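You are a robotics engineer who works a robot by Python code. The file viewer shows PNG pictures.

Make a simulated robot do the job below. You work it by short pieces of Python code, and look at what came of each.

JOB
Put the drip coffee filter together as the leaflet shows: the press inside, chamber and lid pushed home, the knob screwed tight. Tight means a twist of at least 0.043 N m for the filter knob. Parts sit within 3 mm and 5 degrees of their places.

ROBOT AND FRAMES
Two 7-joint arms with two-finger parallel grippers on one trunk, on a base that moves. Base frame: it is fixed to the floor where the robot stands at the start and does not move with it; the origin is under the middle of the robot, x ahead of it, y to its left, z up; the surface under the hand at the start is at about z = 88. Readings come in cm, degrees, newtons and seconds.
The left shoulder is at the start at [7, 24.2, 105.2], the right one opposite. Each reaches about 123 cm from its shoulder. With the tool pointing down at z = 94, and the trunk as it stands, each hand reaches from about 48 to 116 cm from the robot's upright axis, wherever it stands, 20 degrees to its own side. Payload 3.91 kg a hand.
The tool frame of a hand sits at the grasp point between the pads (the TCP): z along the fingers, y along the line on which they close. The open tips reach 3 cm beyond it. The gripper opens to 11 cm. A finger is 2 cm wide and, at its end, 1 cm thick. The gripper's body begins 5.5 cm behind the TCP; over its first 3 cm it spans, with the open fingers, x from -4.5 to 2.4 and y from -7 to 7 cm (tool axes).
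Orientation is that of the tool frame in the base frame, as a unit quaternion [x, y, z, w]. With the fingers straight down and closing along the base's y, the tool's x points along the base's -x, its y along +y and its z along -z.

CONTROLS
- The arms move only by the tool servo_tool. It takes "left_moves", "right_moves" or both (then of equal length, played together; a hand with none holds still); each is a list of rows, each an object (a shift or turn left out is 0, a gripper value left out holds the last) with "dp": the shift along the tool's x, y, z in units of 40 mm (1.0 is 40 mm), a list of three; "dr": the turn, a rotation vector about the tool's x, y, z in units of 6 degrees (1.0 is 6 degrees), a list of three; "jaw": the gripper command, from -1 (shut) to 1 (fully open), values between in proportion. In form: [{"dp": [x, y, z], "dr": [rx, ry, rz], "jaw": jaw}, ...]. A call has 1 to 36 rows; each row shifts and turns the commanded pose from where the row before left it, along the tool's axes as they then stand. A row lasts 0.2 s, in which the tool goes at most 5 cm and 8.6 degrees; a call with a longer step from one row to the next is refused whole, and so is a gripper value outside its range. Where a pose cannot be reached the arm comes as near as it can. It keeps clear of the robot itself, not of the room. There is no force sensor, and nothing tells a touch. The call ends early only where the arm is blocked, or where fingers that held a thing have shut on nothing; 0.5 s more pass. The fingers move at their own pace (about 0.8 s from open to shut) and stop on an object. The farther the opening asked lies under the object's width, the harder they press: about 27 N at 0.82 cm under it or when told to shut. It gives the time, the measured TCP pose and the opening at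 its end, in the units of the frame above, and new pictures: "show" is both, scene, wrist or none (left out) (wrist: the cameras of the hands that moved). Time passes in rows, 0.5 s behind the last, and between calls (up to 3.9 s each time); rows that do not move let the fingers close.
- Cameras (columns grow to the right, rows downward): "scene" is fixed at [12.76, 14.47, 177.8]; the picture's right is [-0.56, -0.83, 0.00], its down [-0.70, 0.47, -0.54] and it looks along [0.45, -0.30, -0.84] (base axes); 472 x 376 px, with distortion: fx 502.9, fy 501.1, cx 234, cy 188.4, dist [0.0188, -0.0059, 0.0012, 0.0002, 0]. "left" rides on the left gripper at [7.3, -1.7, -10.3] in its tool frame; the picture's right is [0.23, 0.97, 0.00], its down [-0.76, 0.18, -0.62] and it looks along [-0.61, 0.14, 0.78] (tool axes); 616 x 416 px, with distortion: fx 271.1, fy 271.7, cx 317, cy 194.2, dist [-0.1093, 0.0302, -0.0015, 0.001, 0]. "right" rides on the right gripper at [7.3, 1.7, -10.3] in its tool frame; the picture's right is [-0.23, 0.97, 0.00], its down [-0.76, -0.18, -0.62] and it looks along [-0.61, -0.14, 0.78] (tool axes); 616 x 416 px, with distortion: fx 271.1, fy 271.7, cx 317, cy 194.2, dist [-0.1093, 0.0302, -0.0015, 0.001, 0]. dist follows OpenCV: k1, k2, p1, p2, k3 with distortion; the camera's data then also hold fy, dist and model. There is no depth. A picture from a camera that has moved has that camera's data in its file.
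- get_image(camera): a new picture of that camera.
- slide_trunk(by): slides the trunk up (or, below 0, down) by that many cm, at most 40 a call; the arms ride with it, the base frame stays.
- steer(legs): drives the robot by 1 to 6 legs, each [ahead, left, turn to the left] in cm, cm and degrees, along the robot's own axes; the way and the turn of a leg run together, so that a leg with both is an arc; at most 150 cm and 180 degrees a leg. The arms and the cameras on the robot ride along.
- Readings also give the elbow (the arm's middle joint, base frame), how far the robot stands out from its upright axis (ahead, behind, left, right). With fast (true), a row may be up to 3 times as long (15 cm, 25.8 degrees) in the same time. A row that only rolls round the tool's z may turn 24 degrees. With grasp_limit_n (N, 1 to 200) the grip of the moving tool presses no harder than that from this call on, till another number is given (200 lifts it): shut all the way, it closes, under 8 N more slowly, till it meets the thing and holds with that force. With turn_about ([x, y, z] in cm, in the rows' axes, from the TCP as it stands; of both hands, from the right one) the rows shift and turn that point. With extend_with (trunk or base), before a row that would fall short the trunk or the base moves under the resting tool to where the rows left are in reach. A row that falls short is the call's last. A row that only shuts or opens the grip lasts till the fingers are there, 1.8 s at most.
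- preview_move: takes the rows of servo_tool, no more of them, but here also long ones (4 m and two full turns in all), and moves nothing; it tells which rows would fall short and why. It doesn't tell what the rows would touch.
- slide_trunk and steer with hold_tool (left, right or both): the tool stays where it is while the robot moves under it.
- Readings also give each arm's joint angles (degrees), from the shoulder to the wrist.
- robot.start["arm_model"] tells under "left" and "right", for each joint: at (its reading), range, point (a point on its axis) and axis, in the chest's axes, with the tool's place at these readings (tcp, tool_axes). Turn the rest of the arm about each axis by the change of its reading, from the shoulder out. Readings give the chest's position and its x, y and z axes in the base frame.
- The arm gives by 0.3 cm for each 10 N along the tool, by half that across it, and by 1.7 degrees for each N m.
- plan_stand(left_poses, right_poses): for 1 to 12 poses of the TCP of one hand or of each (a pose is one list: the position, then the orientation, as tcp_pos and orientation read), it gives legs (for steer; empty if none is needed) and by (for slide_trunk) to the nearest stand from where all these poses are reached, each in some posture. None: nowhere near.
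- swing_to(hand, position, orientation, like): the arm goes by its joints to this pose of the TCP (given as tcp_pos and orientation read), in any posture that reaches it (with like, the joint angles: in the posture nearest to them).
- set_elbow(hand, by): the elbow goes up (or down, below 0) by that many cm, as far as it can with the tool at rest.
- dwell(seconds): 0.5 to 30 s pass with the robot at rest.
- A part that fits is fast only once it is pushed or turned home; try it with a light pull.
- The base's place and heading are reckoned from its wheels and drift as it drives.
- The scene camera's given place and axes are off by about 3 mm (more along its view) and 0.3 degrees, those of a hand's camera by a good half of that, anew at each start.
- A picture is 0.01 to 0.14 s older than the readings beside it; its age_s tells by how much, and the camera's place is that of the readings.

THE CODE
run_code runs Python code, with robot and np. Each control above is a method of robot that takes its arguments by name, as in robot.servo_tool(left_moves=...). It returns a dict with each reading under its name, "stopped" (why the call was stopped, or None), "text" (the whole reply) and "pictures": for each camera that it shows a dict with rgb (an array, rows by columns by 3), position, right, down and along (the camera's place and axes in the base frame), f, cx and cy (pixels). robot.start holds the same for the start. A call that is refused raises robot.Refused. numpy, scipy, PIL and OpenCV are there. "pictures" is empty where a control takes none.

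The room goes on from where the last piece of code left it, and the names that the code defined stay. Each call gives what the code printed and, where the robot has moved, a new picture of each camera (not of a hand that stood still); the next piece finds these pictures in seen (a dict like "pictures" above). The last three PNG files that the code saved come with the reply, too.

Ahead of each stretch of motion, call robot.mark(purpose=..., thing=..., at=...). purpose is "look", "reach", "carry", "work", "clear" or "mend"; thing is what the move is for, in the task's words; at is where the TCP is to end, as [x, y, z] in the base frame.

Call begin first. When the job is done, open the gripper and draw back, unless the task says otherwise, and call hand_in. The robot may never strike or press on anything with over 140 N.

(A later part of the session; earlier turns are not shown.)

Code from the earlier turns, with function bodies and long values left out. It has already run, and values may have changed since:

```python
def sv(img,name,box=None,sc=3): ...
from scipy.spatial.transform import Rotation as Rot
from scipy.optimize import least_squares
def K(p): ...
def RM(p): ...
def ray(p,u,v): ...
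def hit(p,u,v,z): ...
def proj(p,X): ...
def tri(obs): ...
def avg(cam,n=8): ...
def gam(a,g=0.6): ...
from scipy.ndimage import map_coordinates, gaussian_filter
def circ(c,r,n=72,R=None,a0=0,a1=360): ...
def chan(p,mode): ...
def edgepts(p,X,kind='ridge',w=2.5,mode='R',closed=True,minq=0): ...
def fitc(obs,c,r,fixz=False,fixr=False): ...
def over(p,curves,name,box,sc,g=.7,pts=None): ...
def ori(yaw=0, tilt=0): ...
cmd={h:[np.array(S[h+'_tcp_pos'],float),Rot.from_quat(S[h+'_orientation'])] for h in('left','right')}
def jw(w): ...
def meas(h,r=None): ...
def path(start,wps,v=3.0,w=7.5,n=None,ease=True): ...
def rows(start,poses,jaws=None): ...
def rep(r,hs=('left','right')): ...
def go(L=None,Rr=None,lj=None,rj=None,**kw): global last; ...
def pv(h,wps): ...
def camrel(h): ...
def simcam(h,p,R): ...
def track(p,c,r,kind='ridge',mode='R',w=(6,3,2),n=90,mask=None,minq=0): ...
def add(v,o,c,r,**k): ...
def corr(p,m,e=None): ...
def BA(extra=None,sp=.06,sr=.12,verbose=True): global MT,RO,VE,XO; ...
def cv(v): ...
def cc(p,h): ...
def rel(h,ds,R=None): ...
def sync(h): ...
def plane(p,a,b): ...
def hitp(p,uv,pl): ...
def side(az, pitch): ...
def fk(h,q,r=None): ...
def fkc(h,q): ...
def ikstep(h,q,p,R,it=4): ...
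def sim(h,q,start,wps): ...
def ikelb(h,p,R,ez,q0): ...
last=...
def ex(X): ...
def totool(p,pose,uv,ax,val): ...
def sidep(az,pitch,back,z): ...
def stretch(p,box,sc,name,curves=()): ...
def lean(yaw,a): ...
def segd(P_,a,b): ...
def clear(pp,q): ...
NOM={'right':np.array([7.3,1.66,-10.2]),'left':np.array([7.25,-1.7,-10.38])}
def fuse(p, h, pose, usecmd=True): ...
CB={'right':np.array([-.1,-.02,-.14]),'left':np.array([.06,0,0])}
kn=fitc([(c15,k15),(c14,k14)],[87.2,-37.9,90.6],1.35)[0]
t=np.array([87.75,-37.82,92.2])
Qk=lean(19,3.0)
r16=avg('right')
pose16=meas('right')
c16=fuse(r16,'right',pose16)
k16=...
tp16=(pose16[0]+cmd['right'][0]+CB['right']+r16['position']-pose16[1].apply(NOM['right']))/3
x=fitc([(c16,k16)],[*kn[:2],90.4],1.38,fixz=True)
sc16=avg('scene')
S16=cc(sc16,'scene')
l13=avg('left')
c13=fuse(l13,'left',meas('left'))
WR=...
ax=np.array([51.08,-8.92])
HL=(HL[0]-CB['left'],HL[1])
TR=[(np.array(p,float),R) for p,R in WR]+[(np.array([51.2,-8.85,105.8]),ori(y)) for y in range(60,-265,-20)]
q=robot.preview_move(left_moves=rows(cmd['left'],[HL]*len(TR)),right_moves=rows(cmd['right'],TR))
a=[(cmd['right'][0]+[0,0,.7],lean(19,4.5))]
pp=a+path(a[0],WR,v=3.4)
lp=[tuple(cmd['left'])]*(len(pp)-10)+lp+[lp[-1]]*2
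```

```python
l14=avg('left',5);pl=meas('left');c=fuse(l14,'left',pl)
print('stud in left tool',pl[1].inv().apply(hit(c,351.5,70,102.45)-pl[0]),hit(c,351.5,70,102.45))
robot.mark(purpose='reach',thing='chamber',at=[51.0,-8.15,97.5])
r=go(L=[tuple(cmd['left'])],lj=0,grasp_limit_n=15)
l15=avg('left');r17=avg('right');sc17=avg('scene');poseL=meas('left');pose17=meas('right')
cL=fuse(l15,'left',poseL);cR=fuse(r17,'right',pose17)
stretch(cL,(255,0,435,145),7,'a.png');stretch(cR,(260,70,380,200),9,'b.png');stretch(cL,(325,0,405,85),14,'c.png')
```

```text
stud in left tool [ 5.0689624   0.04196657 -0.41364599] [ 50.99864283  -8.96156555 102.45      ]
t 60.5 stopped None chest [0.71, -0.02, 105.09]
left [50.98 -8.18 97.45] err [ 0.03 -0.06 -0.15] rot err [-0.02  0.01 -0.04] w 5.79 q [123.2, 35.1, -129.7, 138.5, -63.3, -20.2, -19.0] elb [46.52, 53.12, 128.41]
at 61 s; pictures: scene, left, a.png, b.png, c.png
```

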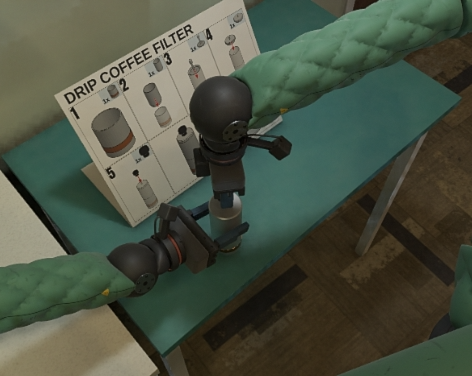

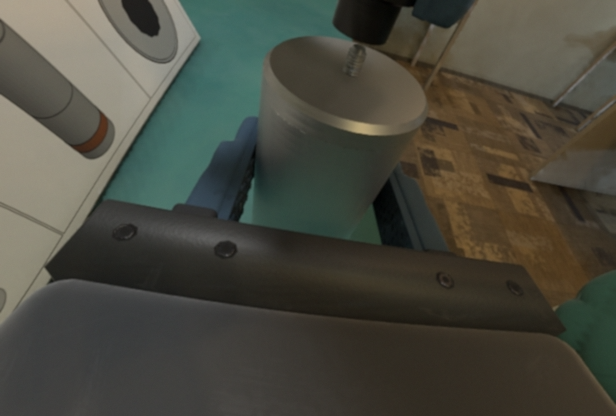

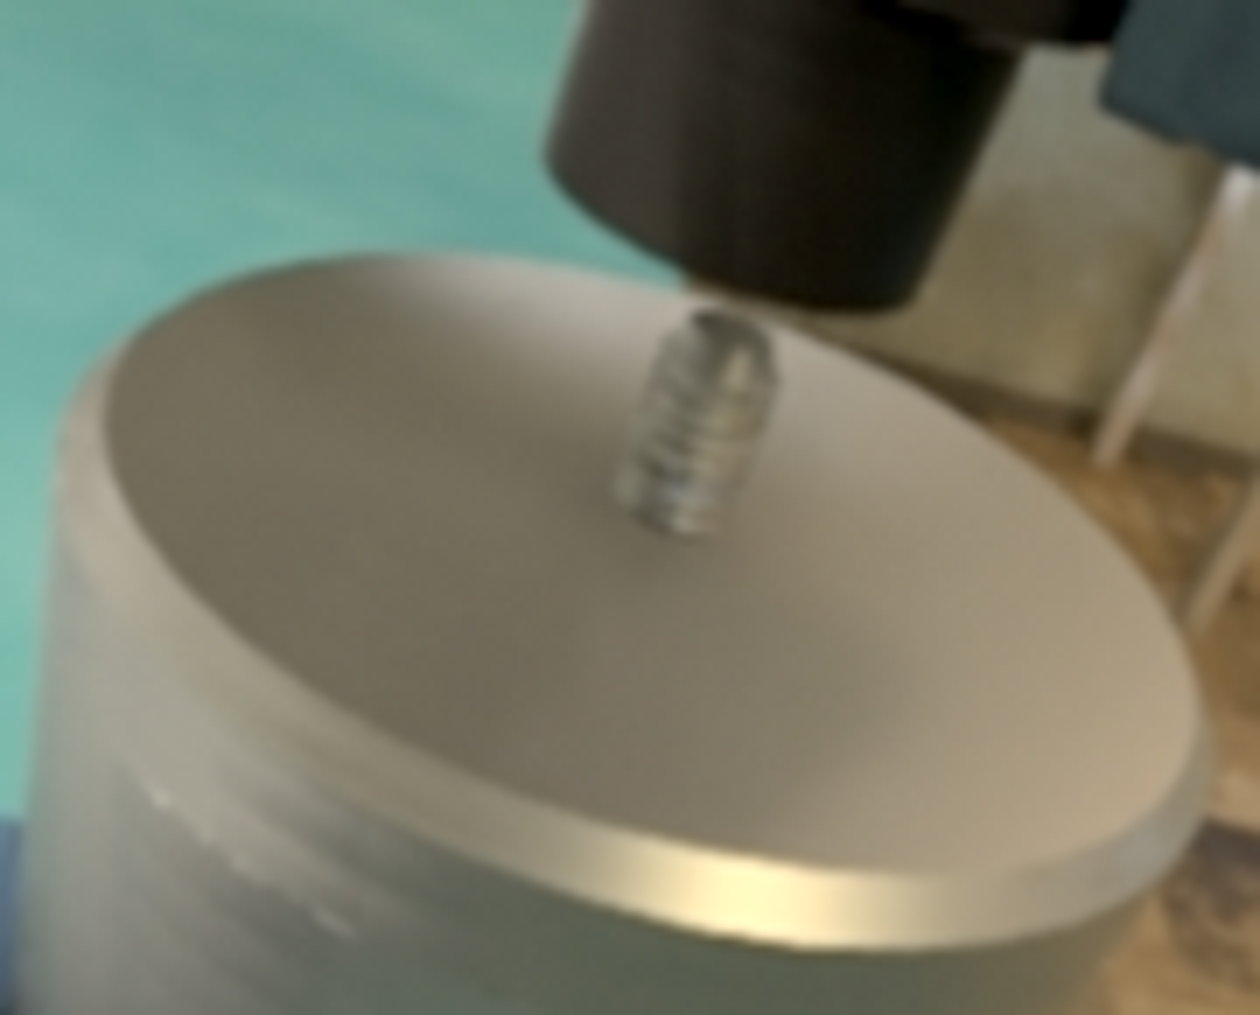

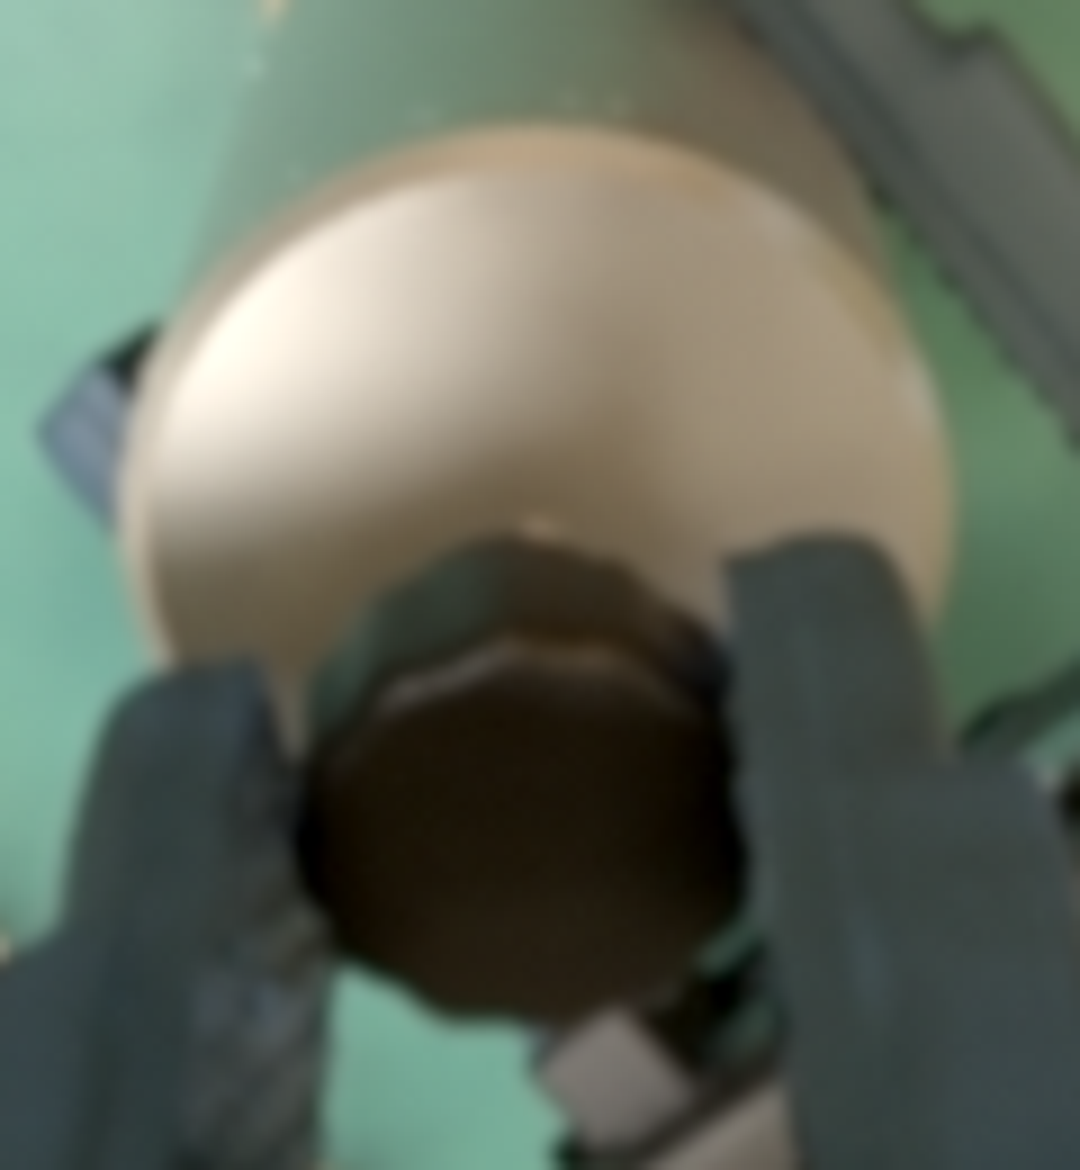

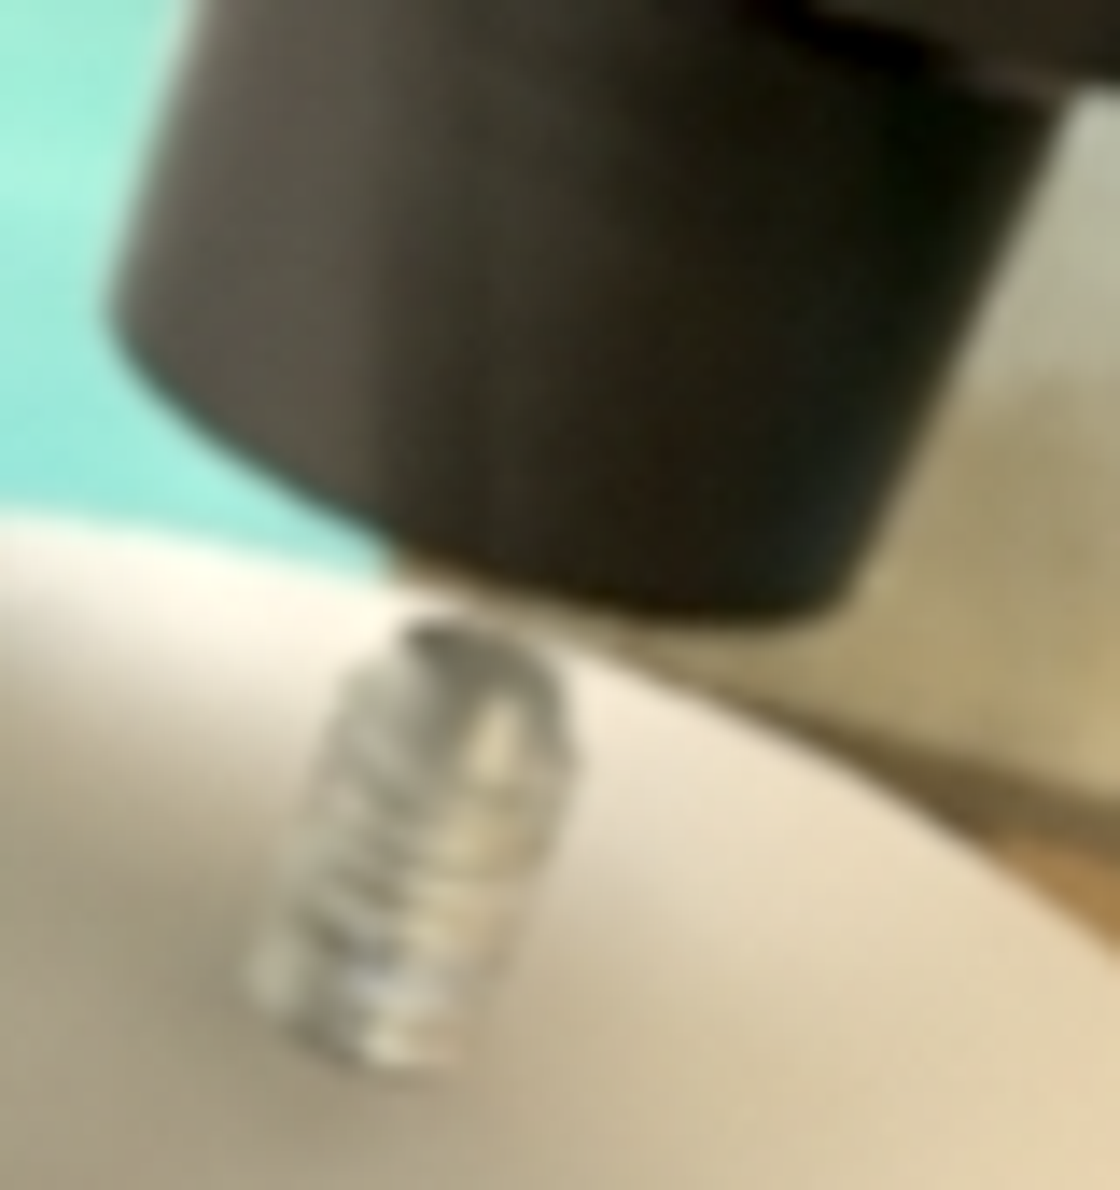

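```python
def px(box,sc,pts): return np.array([(box[0]+a/sc-.5,box[1]+b/sc-.5) for a,b in pts])
lidL=px((255,0),7,[(105,420),(125,350),(220,283),(400,252),(600,273),(900,372),(1050,465),(1160,585),(1198,700),(1150,805),(1050,855),(900,876),(700,853),(500,790),(300,685),(160,555)])
x=fitc([(cL,lidL)],[51,-8.95,102.4],2.75,fixz=True);print('lid L',x);lL=x[0]
print('lid L free',fitc([(cL,lidL)],[51,-8.95,102.4],2.75,fixr=True))
def fit5(p,uv,c,r):
    D=np.array([ray(p,*q) for q in uv]);O=p['position']
    def res(x):
        n=np.array([x[3],x[4],1]);t=((x[:3]-O)@n)/(D@n);H=O+D*t[:,None];return (np.linalg.norm(H-x[:3],axis=1)-r)*p['f']/t
    s=least_squares(res,[*c,0,0]);return np.round(s.x[:3],3),np.round(np.degrees(s.x[3:]),2),np.round(np.std(s.fun),2)
print('lid L 5dof',fit5(cL,lidL,lL[:3],2.75))
lidR=px((260,70),9,[(152,470),(175,385),(270,260),(400,192),(540,170),(680,192),(800,260),(890,370),(925,490),(160,600)])
x=fitc([(cR,lidR)],[51,-8.95,102.4],2.75,fixz=True);print('lid R',x);lR=x[0]
kR=px((260,70),9,[(505,640),(625,652),(385,690),(310,790),(332,965),(445,1018)])
print('knob top R',fitc([(cR,kR)],[51,-8.95,106.25],1.38,fixz=True),fitc([(cR,k16)],[51,-8.95,106.25],1.38,fixz=True))
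def lineedge(p,a,b,w=2.5,n=14):
    I=chan(p,'G');a=np.array(a,float);b=np.array(b,float);d=(b-a)/np.linalg.norm(b-a);m=np.array([d[1],-d[0]]);s=np.arange(-w,w+.01,.05);o=[]
    for t in np.linspace(0,1,n):
        P_=a+(b-a)*t+s[:,None]*m;v=map_coordinates(I,[P_[:,1],P_[:,0]],order=3,mode='nearest');g=np.gradient(v)**2;o.append((P_*g[:,None]).sum(0)/g.sum())
    o=np.array(o);D=np.array([ray(p,*q) for q in o]);return np.linalg.svd(D)[2][-1],o
nl,ol=lineedge(cL,*px((325,0),14,[(180,25),(112,270)]));nr,orr=lineedge(cL,*px((325,0),14,[(1055,150),(865,560)]))
print('silhouette normals',nl*np.sign(nl[0]),nr*np.sign(nr[0]))
nm=nl*np.sign(nl[0])+nr*np.sign(nr[0]);nm/=np.linalg.norm(nm);print('knob lean toward',nm,np.degrees(-nm[2]))
cl_,_=lineedge(cL,(262,85),(253,205));cr_,_=lineedge(cL,(415,135),(400,160))
print('chamber edges',cl_*np.sign(cl_[0]),cr_*np.sign(cr_[0]))
nb=px((325,0),14,[(105,320),(150,390),(250,465),(380,528),(520,582),(650,615),(760,625),(840,603)])
for z in (103.6,103.8,104.0): print('neck',fitc([(cL,nb)],[51,-8.95,z],.8,fixz=True))
yv=(np.array([0,1.,0]),lL[1])
print('stud tip',hitp(cL,px((325,0),14,[(480,652)])[0],yv),'base',hitp(cL,px((325,0),14,[(365,1015)])[0],yv),'w',hitp(cL,px((325,0),14,[(335,695)])[0],yv),hitp(cL,px((325,0),14,[(578,765)])[0],yv))
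```

```text
lid L (array([ 51.012,  -8.859, 102.4  ,   2.739]), 0.527, 18)
lid L free (array([ 51.008,  -8.895, 102.383,   2.75 ]), 0.527, 18)
lid L 5dof (array([ 51.012,  -8.966, 102.358]), array([0.9, 0.6]), np.float64(0.52))
lid R (array([ 51.05 ,  -8.946, 102.4  ,   2.745]), 0.097, 12)
knob top R (array([ 51.046,  -8.965, 106.25 ,   1.35 ]), 0.066, 8) (array([ 51.059,  -8.975, 106.25 ,   1.389]), 0.257, 11)
silhouette normals [ 0.99848974 -0.00202438  0.05490114] [ 0.97970877 -0.19314054  0.05354858]
knob lean toward [ 0.99369077 -0.09803545  0.05447658] -3.121277884322577
chamber edges [ 0.97356041  0.22842278 -0.0017794 ] [ 0.91605109 -0.40038271 -0.02332554]
neck (array([ 51.09 ,  -9.445, 103.6  ,   0.965]), 0.158, 10)
neck (array([ 51.146,  -8.798, 103.8  ,   0.9  ]), 0.158, 10)
neck (array([ 51.202,  -8.151, 104.   ,   0.835]), 0.158, 10)
stud tip [ 51.04698411  -8.859      103.29835448] base [ 51.0300654   -8.859      102.40791119] w [ 51.32990634  -8.859      103.1132197 ] [ 50.75039133  -8.859      103.1225753 ]
at 61 s; pictures: none, as the robot has not moved
```

```python
robot.mark(purpose='carry',thing='knob',at=[51.15,-9.0,106.8])
KB=np.array([0,-.1,4.0]);p0,Q0=cmd['right'];kb=p0+Q0.apply(KB)+[-.125,.06,0];kb0=kb.copy()
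def kpose(z,yaw,tl=3.3,xy=None):
    Q=ori(yaw)*Rot.from_euler('x',-tl,degrees=True);b=np.array([*(kb[:2] if xy is None else xy),z]);return (b-Q.apply(KB),Q)
print('check vs pick',np.degrees((Qk.inv()*kpose(0,19,3)[1]).as_rotvec()))
z0=kb[2]
pp=[kpose(z0-.1,65,2.0),kpose(z0-.25,65),kpose(z0-.4,65),kpose(z0-.6,65),kpose(z0-.8,65),kpose(z0-.95,65)]
r=go(Rr=pp)
def neck(p,name=None):
    c=dict(cL);c['rgbf']=p['rgbf'];c['rgb']=p['rgb']
    if name: stretch(c,(295,0,435,145),8,name)
    return c
l16=avg('left',6);c=neck(l16,'a.png');r18=avg('right',5);stretch(cc(r18,'right'),(260,70,380,200),7,'b.png')
```

```text
check vs pick [-0.0024935  0.0485148  0.0012704]
t 62.1 stopped None chest [0.71, -0.02, 105.09]
right [ 51.29  -9.11 106.9 ] err [ 0.01 -0.17 -0.05] rot err [ 0.07 -0.16  0.25] w 2.67 q [-48.9, 137.9, 72.9, 129.5, -56.8, 79.9, -165.2] elb [39.97, -57.6, 132.34]
at 62 s; pictures: scene, right, a.png, b.png
```

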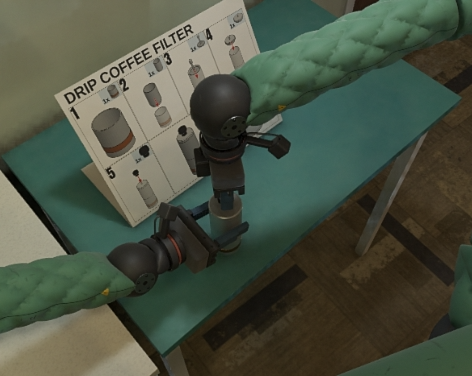

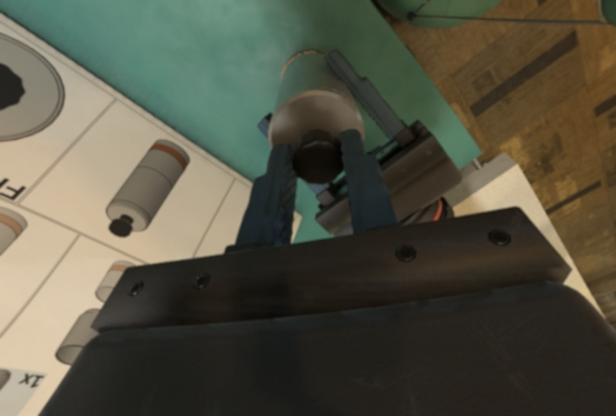

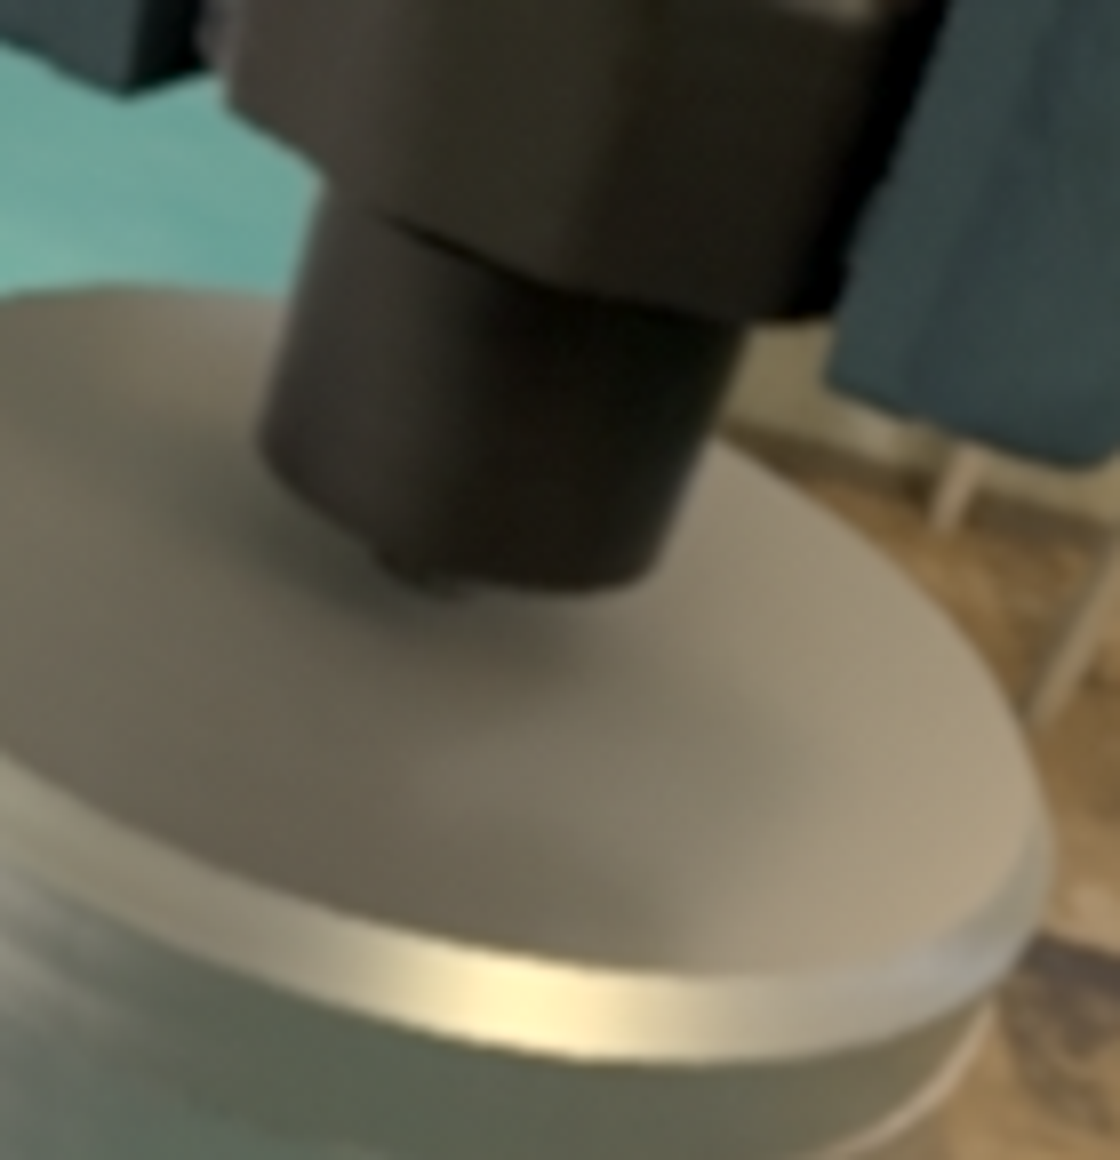

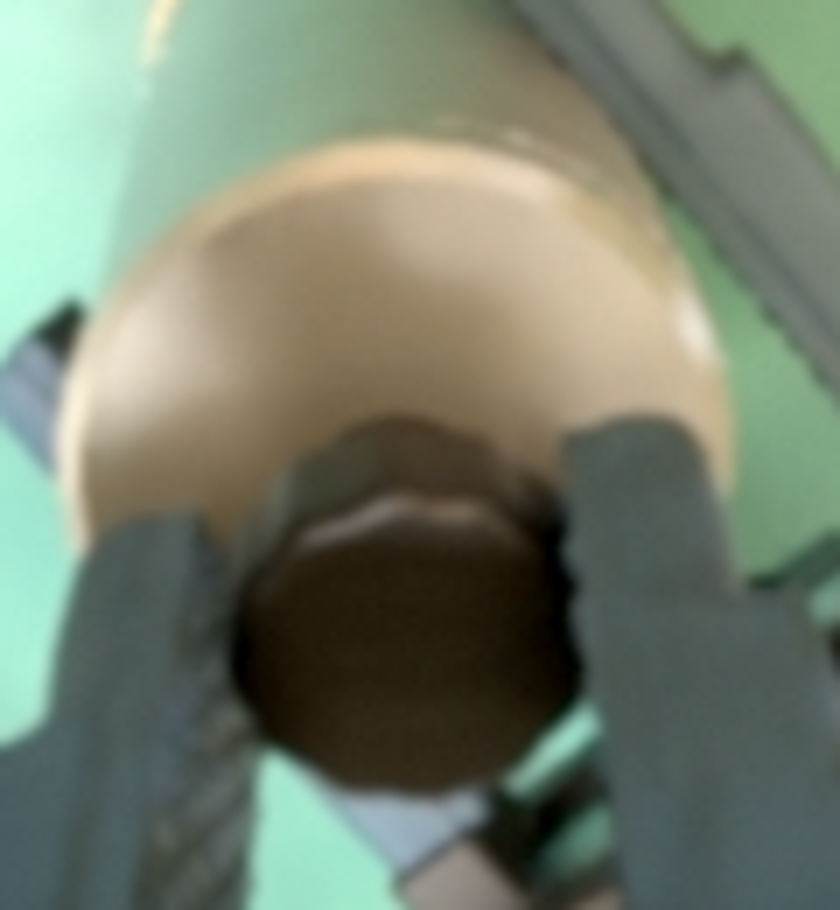

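```python
def gap(p,z=102.8):
    c=neck(p);cx=51.03
    for w in (5,3,2):
        e=edgepts(c,circ([cx,-8.83,z],.9,30,a0=5,a1=165),'rise',w,'G')
        D=np.array([ray(c,*q) for q in e]);O=c['position']
        def res(x):
            t=(x[1]-O[2])/D[:,2];H=O+D*t[:,None];return (np.hypot(H[:,0]-x[0],H[:,1]+8.83)-.9)*30
        s=least_squares(res,[cx,z],loss='cauchy',f_scale=.7);cx,z=s.x
    el=edgepts(c,circ(lL[:3],2.74,60,a0=60,a1=130),'rise',3,'G');x=fitc([(c,el)],lL[:3],2.74,fixz=True,fixr=True)[0]
    print('neck x',round(cx,3),'gap',round(z-102.4,3),'n',len(e),'lid',x[:2]);return z-102.4
g0=gap(l16)
c=neck(l16)
nl,_=lineedge(c,*px((295,0),8,[(320,200),(262,420)]));nr,_=lineedge(c,*px((295,0),8,[(742,350),(662,555)]))
nm=nl*np.sign(nl[0])+nr*np.sign(nr[0]);nm/=np.linalg.norm(nm);print('knob lean',np.degrees(-nm[2]))
TT=[kpose(z0-1.4,y) for y in range(65,-266,-10)]
q=pv('right',TT)
```

```text
neck x 51.117 gap 0.46 n 27 lid [51.099 -8.967]
knob lean 0.0718170261282139
every row is in reach
at 62 s; pictures: scene
```

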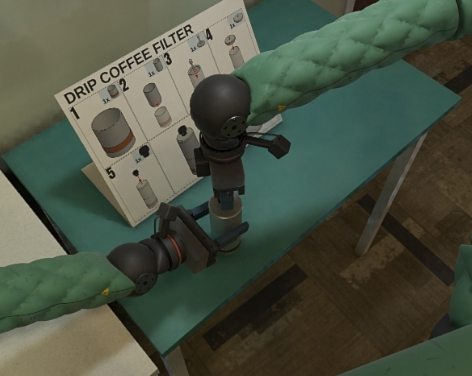

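```python
gap(l15,103.8)
robot.mark(purpose='work',thing='knob',at=[51.1,-8.9,106.4])
kb[0]-=.04
ys=np.r_[65,65,65,65-np.cumsum([5]+[8.2]*14)]
zs=np.r_[1.1,1.22,1.32,np.linspace(1.36,1.42,15)]
r=go(Rr=[kpose(z0-z,y) for y,z in zip(ys,zs)],rj=0,grasp_limit_n=9);yaw=ys[-1]
l17=avg('left',6);c=neck(l17,'a.png');r19=avg('right',5);stretch(cc(r19,'right'),(260,70,380,200),7,'b.png')
gap(l17,102.6)
```

```text
neck x 51.121 gap 1.372 n 24 lid [51.047 -8.86 ]
t 66.0 stopped None chest [0.7, -0.02, 105.07]
right [ 51.    -8.89 106.72] err [-0.02  0.07  0.24] rot err [0.21 0.05 0.14] w 2.7 q [-37.9, 140.6, 61.9, 132.0, -57.3, 70.2, -47.5] elb [35.46, -56.08, 138.6]
neck x 50.888 gap 0.233 n 20 lid [51.105 -8.947]
at 66 s; pictures: scene, right, a.png, b.png
```

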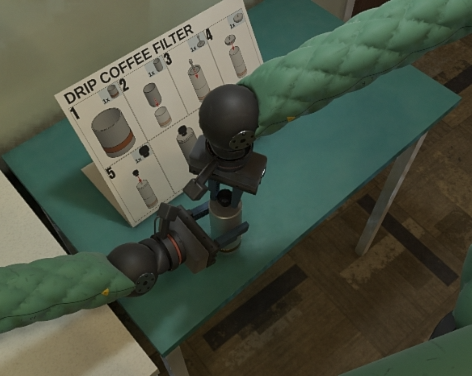

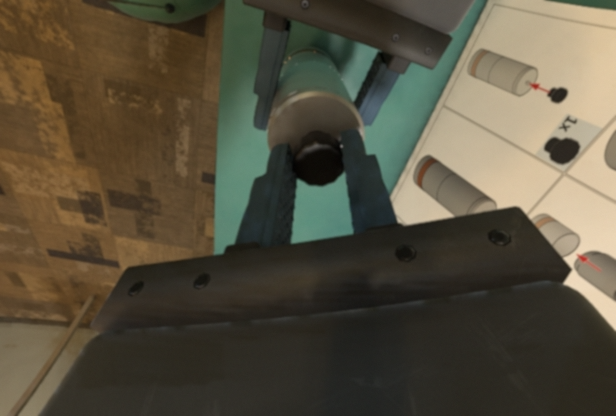

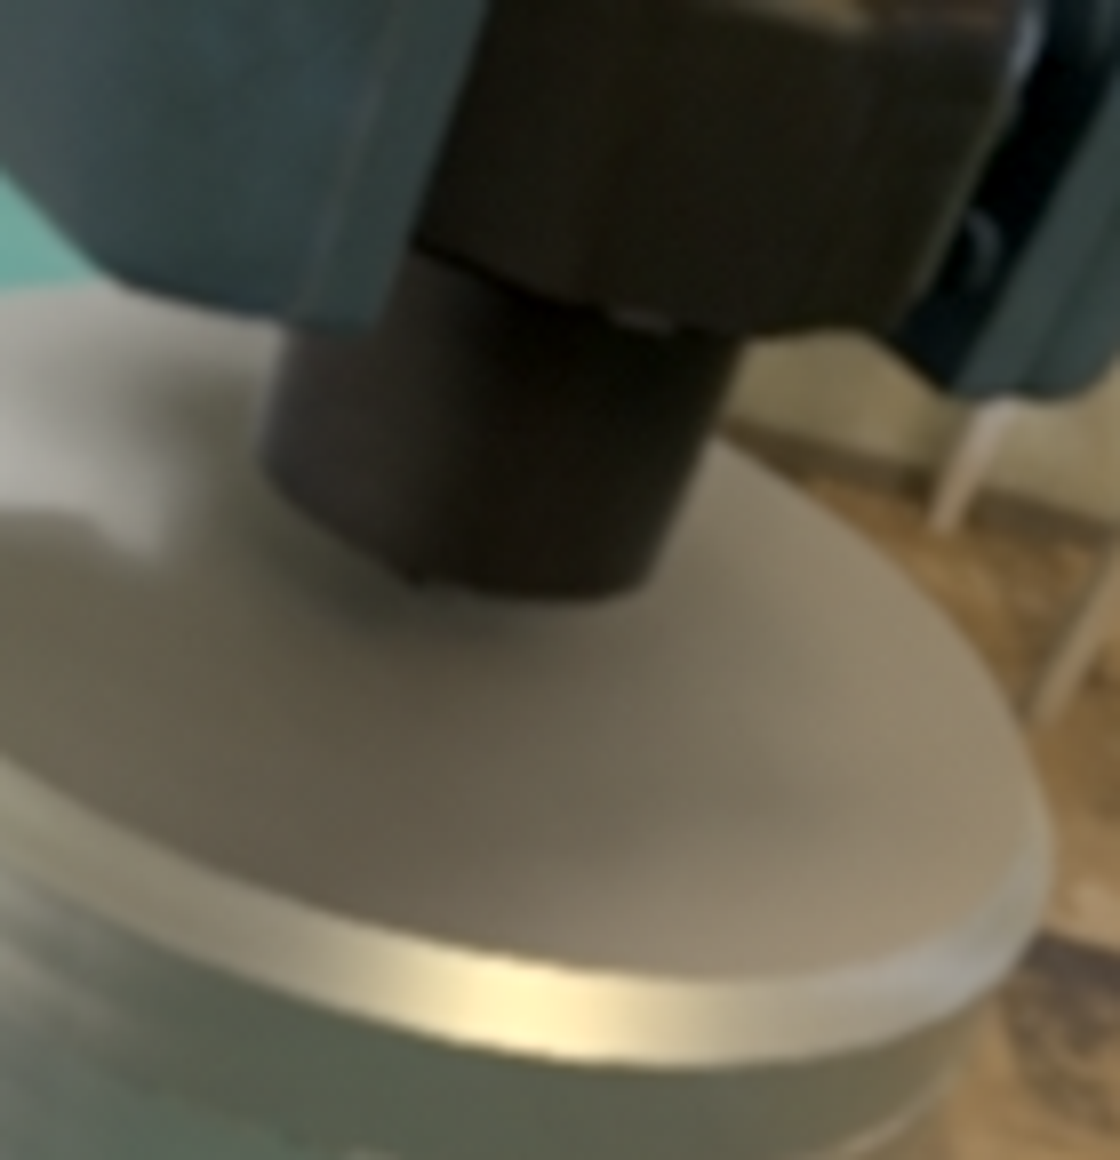

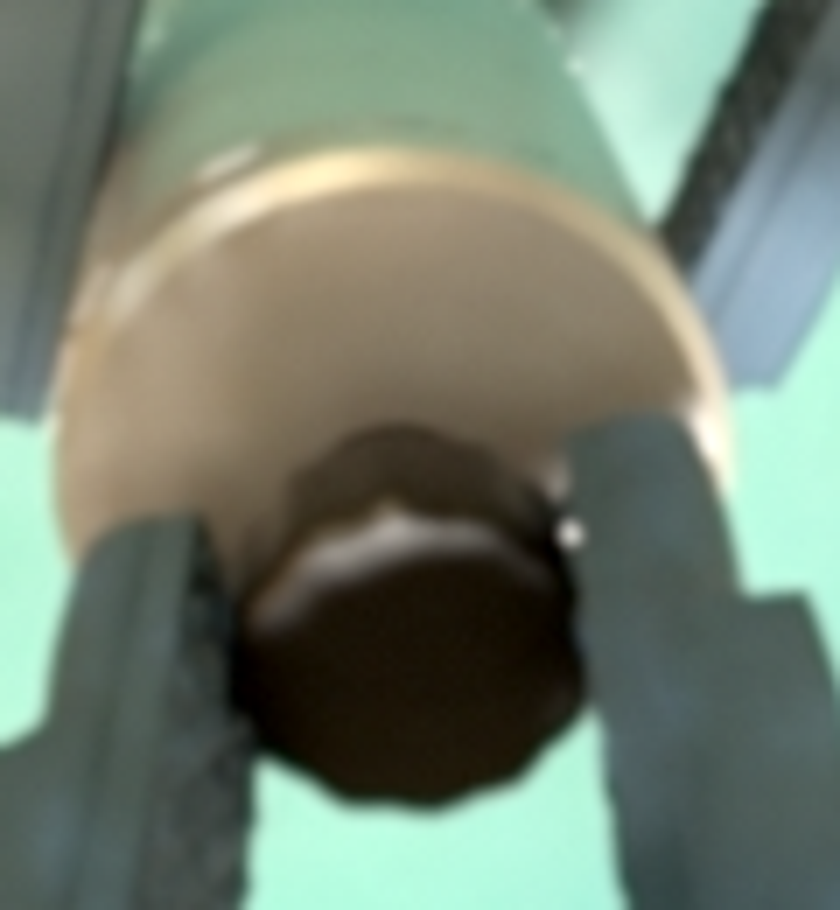

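```python
def nb_row(p):
    I=chan(p,'G')[:,358:367].mean(1);v=np.gradient(I);i=68+np.argmax(v[68:100]);w=v[i-2:i+3].clip(0)**2;a=(np.arange(i-2,i+3)*w).sum()/w.sum()
    I=chan(p,'G')[:,372:382].mean(1);v=np.gradient(I);i=112+np.argmax(v[112:130]);w=v[i-2:i+3].clip(0)**2;b=(np.arange(i-2,i+3)*w).sum()/w.sum()
    return round(a,2),round(b,2)
print(nb_row(l16),nb_row(l17),'seated would be',proj(cL,circ([51.1,-8.83,102.4],.9))[:,1].max(),'at .46',proj(cL,circ([51.1,-8.83,102.86],.9))[:,1].max())
ys=yaw-np.cumsum([8.4]*25);zs=np.linspace(1.40,1.46,25)
r=go(Rr=[kpose(z0-z,y) for y,z in zip(ys,zs)]);yaw=ys[-1]
l18=avg('left',6);c=neck(l18,'a.png');r20=avg('right',5);stretch(cc(r20,'right'),(260,70,380,200),7,'b.png')
print(nb_row(l18));print(r['text'])
```

```text
(np.float64(73.65), np.float64(121.35)) (np.float64(74.85), np.float64(121.84)) seated would be 87.14015791129785 at .46 73.97651753107115
t 71.5 stopped None chest [0.8, -0.02, 105.07]
right [ 51.1   -8.89 106.55] err [-0.16 -0.02  0.11] rot err [ 0.06  0.03 -0.34] w 2.7 q [-35.0, 144.0, 57.0, 129.3, -49.7, 70.7, 157.5] elb [34.78, -53.62, 141.45]
(np.float64(76.69), np.float64(122.07))
time: 71.5
left_tcp_pos: [51.02, -8.12, 97.57]
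left_orientation: [0.576, -0.529, 0.459, 0.421]
left_grip_width: 5.79
left_joint angles: [123.2, 35.2, -129.6, 138.5, -63.4, -20.1, -18.9]
left_elbow: [46.88, 52.95, 128.36]
right_tcp_pos: [51.1, -8.89, 106.55]
right_orientation: [0.736, -0.676, -0.02, 0.021]
right_grip_width: 2.7
right_joint angles: [-35.0, 144.0, 57.0, 129.3, -49.7, 70.7, 157.5]
right_elbow: [34.78, -53.62, 141.45]
right joints allow a turn about the tool's z of: [10.0, -340.0]
trunk travel left (down, up): [-49.7, 44.3]
robot x, y, heading: [0.14, -0.32, -0.1]
stands out: [58.1, 27.0, 62.6, 62.9]
chest position: [0.8, -0.02, 105.07]
chest axes: [[1.0, 0.0, -0.0076], [0.0, 1.0, 0.0001], [0.0076, -0.0001, 1.0]]
at 71 s; pictures: scene, right, a.png, b.png
```

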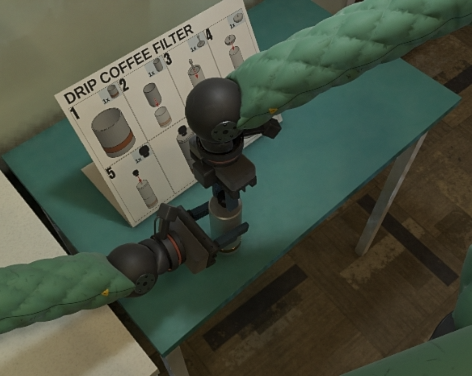

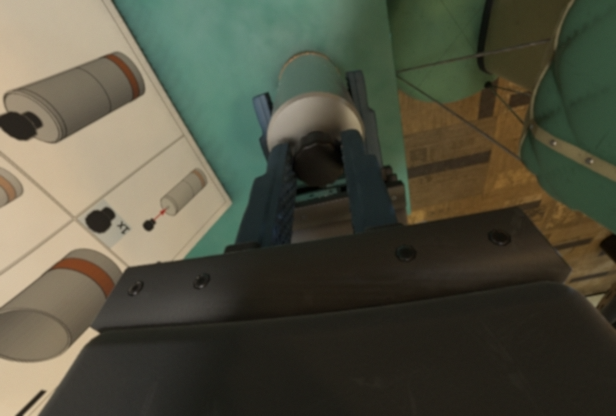

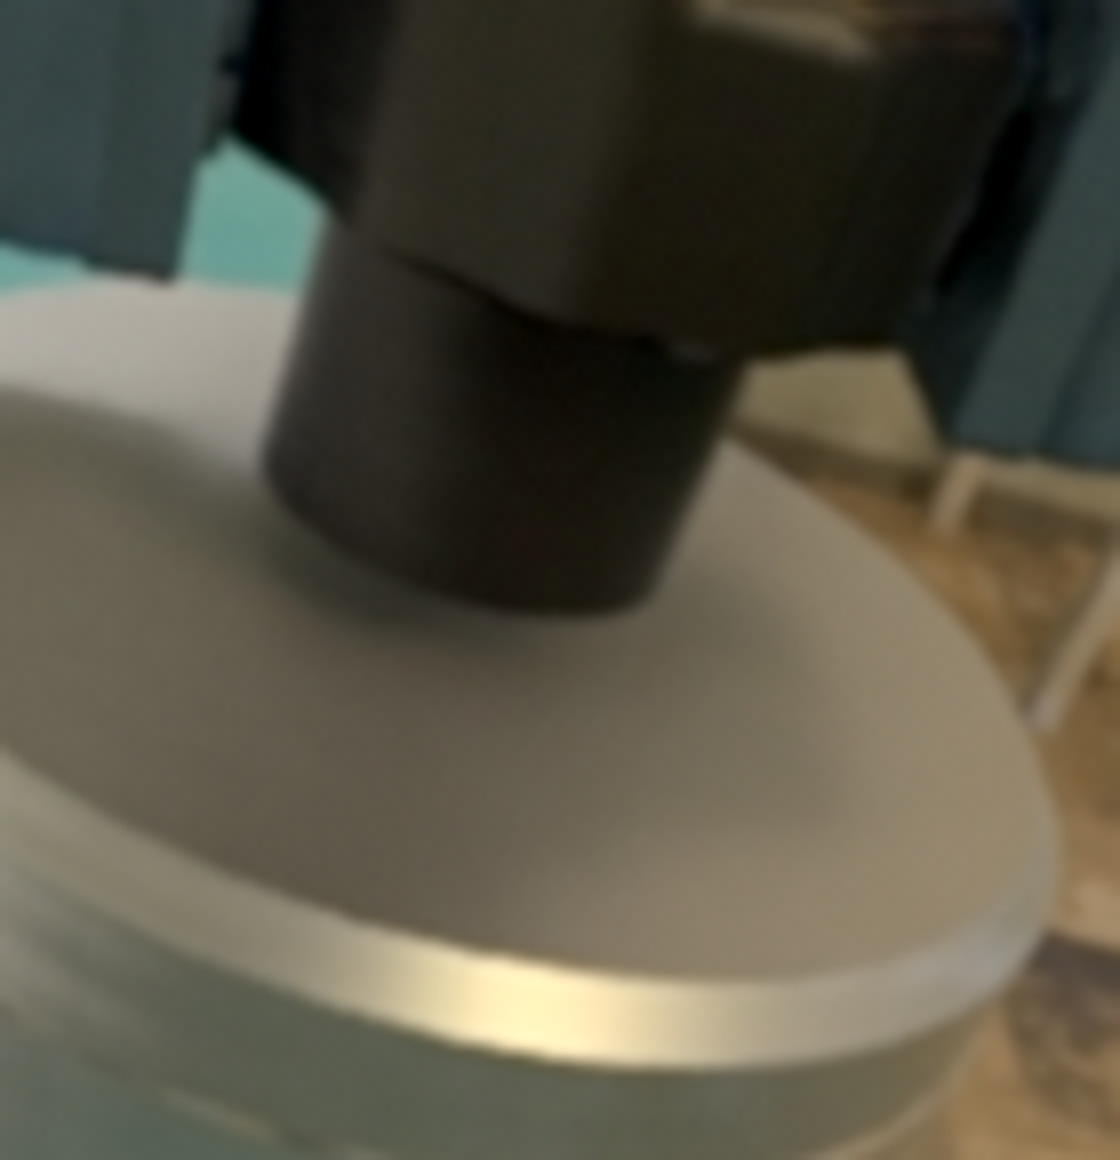

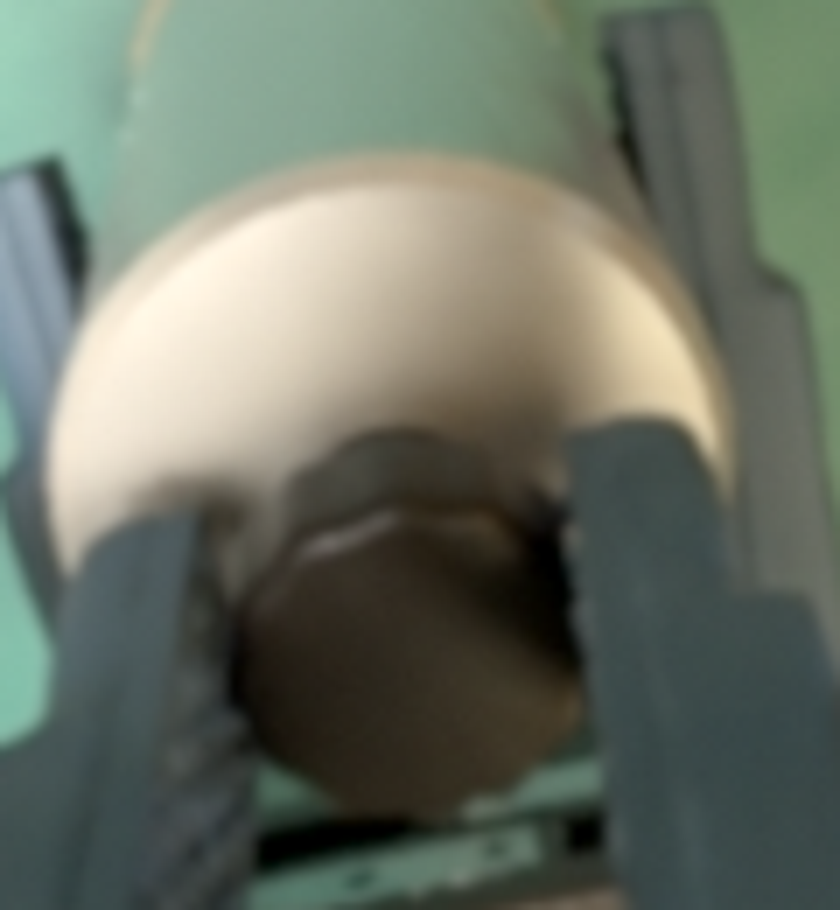

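```python
print(kb,cmd['right'][0],yaw)
AX=kb[:2].copy();zt=106.6
def up(z,y): return (np.array([*AX,z]),ori(y))
robot.mark(purpose='work',thing='knob',at=[51.1,-8.9,106.3])
pp=[tuple(cmd['right']),up(zt,yaw+7)]+[up(zt,y) for y in np.linspace(yaw+7,65,15)[1:]]
q=pv('right',pp)
r=go(Rr=pp,rj=3.9);yaw=65
l19=avg('left',6);c=neck(l19,'a.png');r21=avg('right',5);stretch(cc(r21,'right'),(260,70,380,200),7,'b.png')
print(nb_row(l19))
```

```text
[ 51.12563078  -8.88226183 103.9       ] [ 51.25551594  -8.87044135 106.43912367] -264.8000000000001
every row is in reach
t 75.6 stopped None chest [0.86, -0.01, 105.13]
right [ 51.12  -8.96 106.38] err [-0.01 -0.08 -0.22] rot err [ 0.06 -0.1  -0.07] w 3.87 q [-63.8, 136.6, 89.6, 130.8, -64.5, 90.8, -157.3] elb [44.28, -58.79, 123.58]
(np.float64(76.67), np.float64(122.11))
at 76 s; pictures: scene, right, a.png, b.png
```

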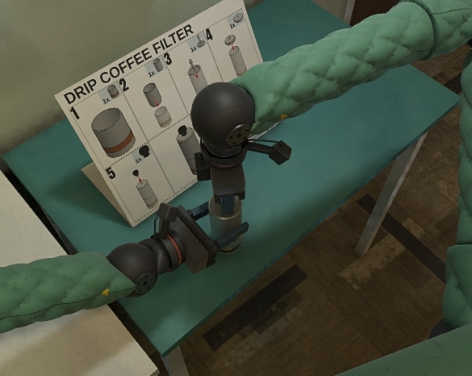

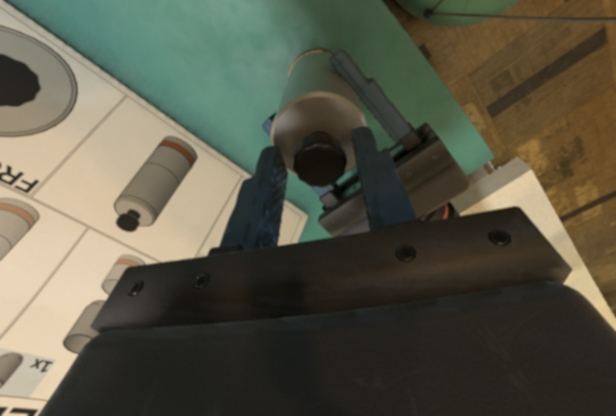

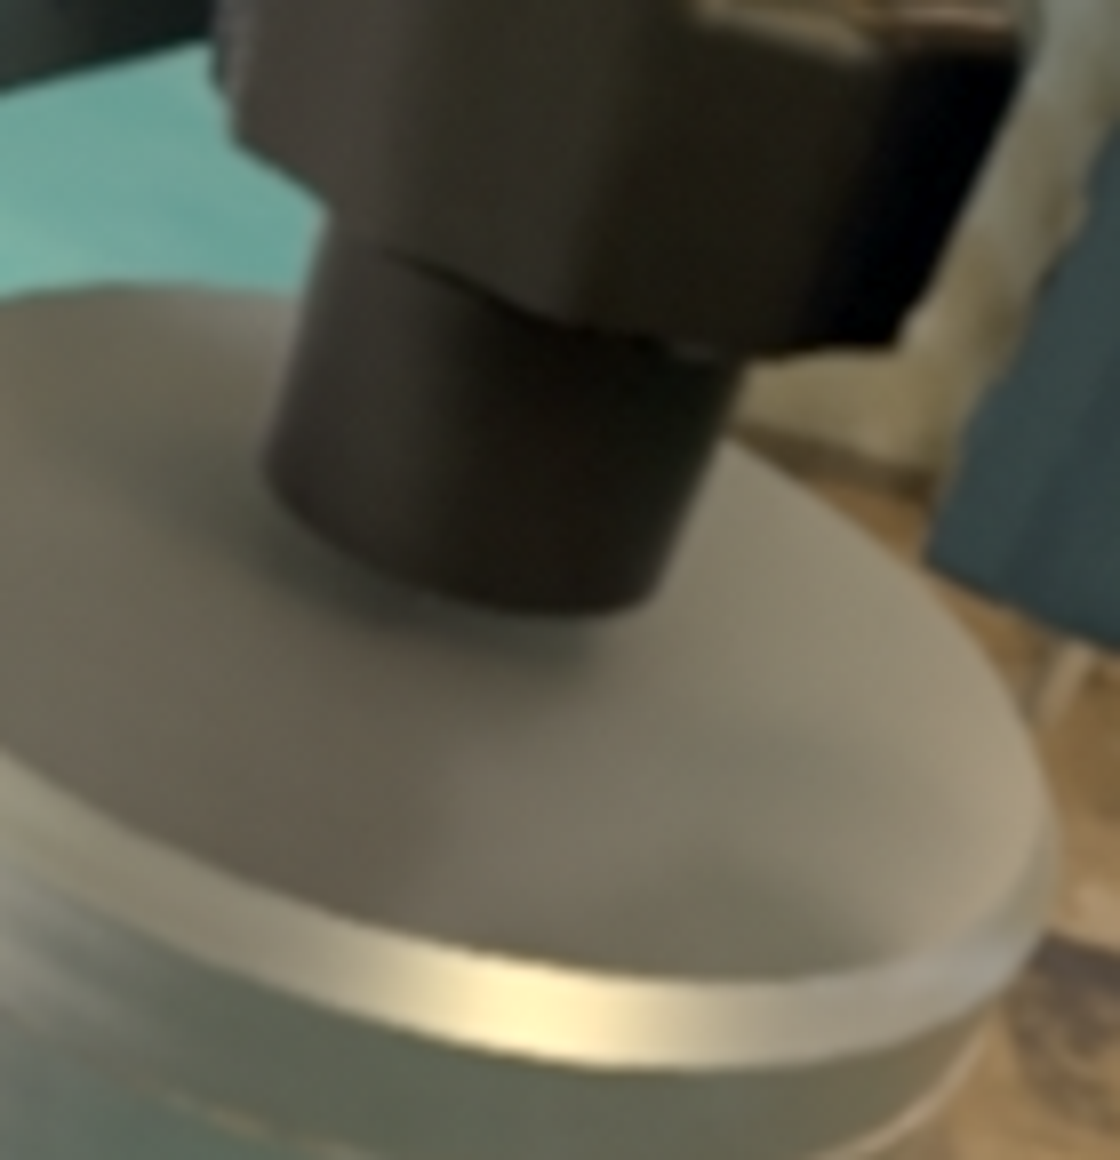

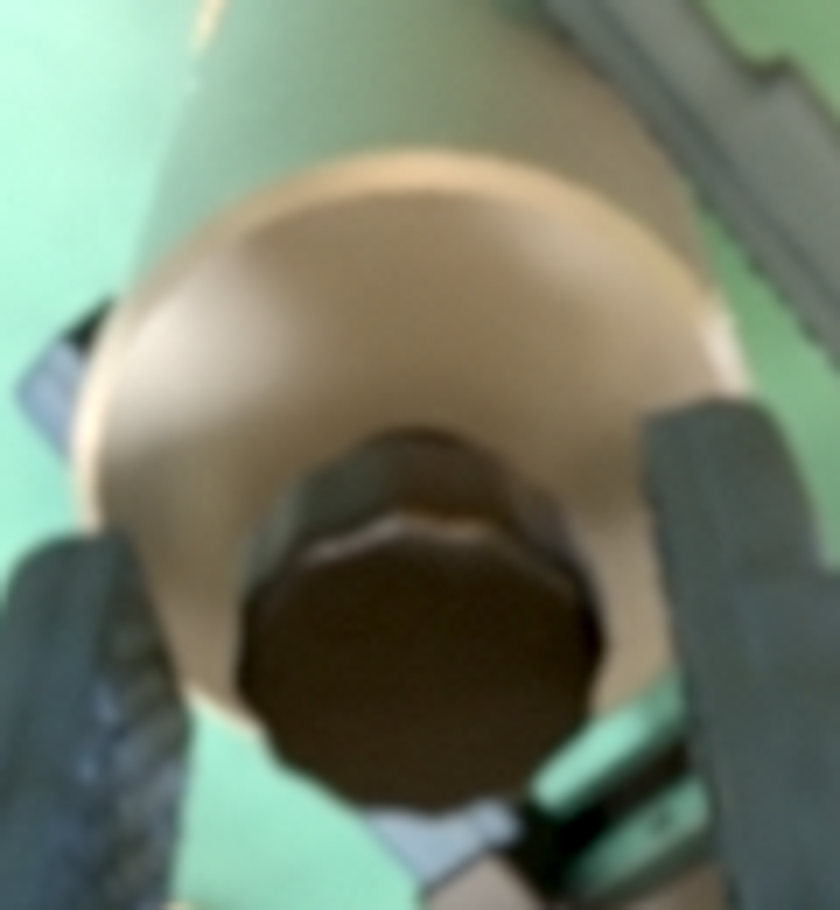

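```python
def stroke(y1,dz=.1,step=22,grip=True):
    global yaw,zt
    pp=[]
    if grip: pp=[up(zt,yaw)]
    zt-=dz
    n=int(np.ceil((yaw-7-y1)/step))
    pp+=[up(zt,yaw-7)]+[up(zt,y) for y in np.linspace(yaw-7,y1,n+1)[1:]]
    r=go(Rr=pp,rj=0);yaw=y1;return r
def back(y1=65):
    global yaw
    n=int(np.ceil((y1-yaw)/23.5))
    r=go(Rr=[up(zt,y) for y in np.linspace(yaw,y1,n+1)],rj=3.7);yaw=y1;return r
def look():
    l=avg('left',6);neck(l,'a.png');rr=avg('right',5);stretch(cc(rr,'right'),(260,70,380,200),7,'b.png');print(nb_row(l));return l,rr
stroke(-265)
l20,r22=look()
```

```text
t 80.8 stopped None chest [0.78, -0.08, 105.21]
right [ 51.    -8.98 106.51] err [-0.13 -0.1   0.01] rot err [ 0.    0.   -0.22] w 2.67 q [-29.3, 146.6, 51.4, 130.9, -49.4, 64.8, 155.9] elb [31.92, -51.22, 144.87]
(np.float64(79.28), np.float64(122.08))
at 81 s; pictures: scene, right, a.png, b.png
```

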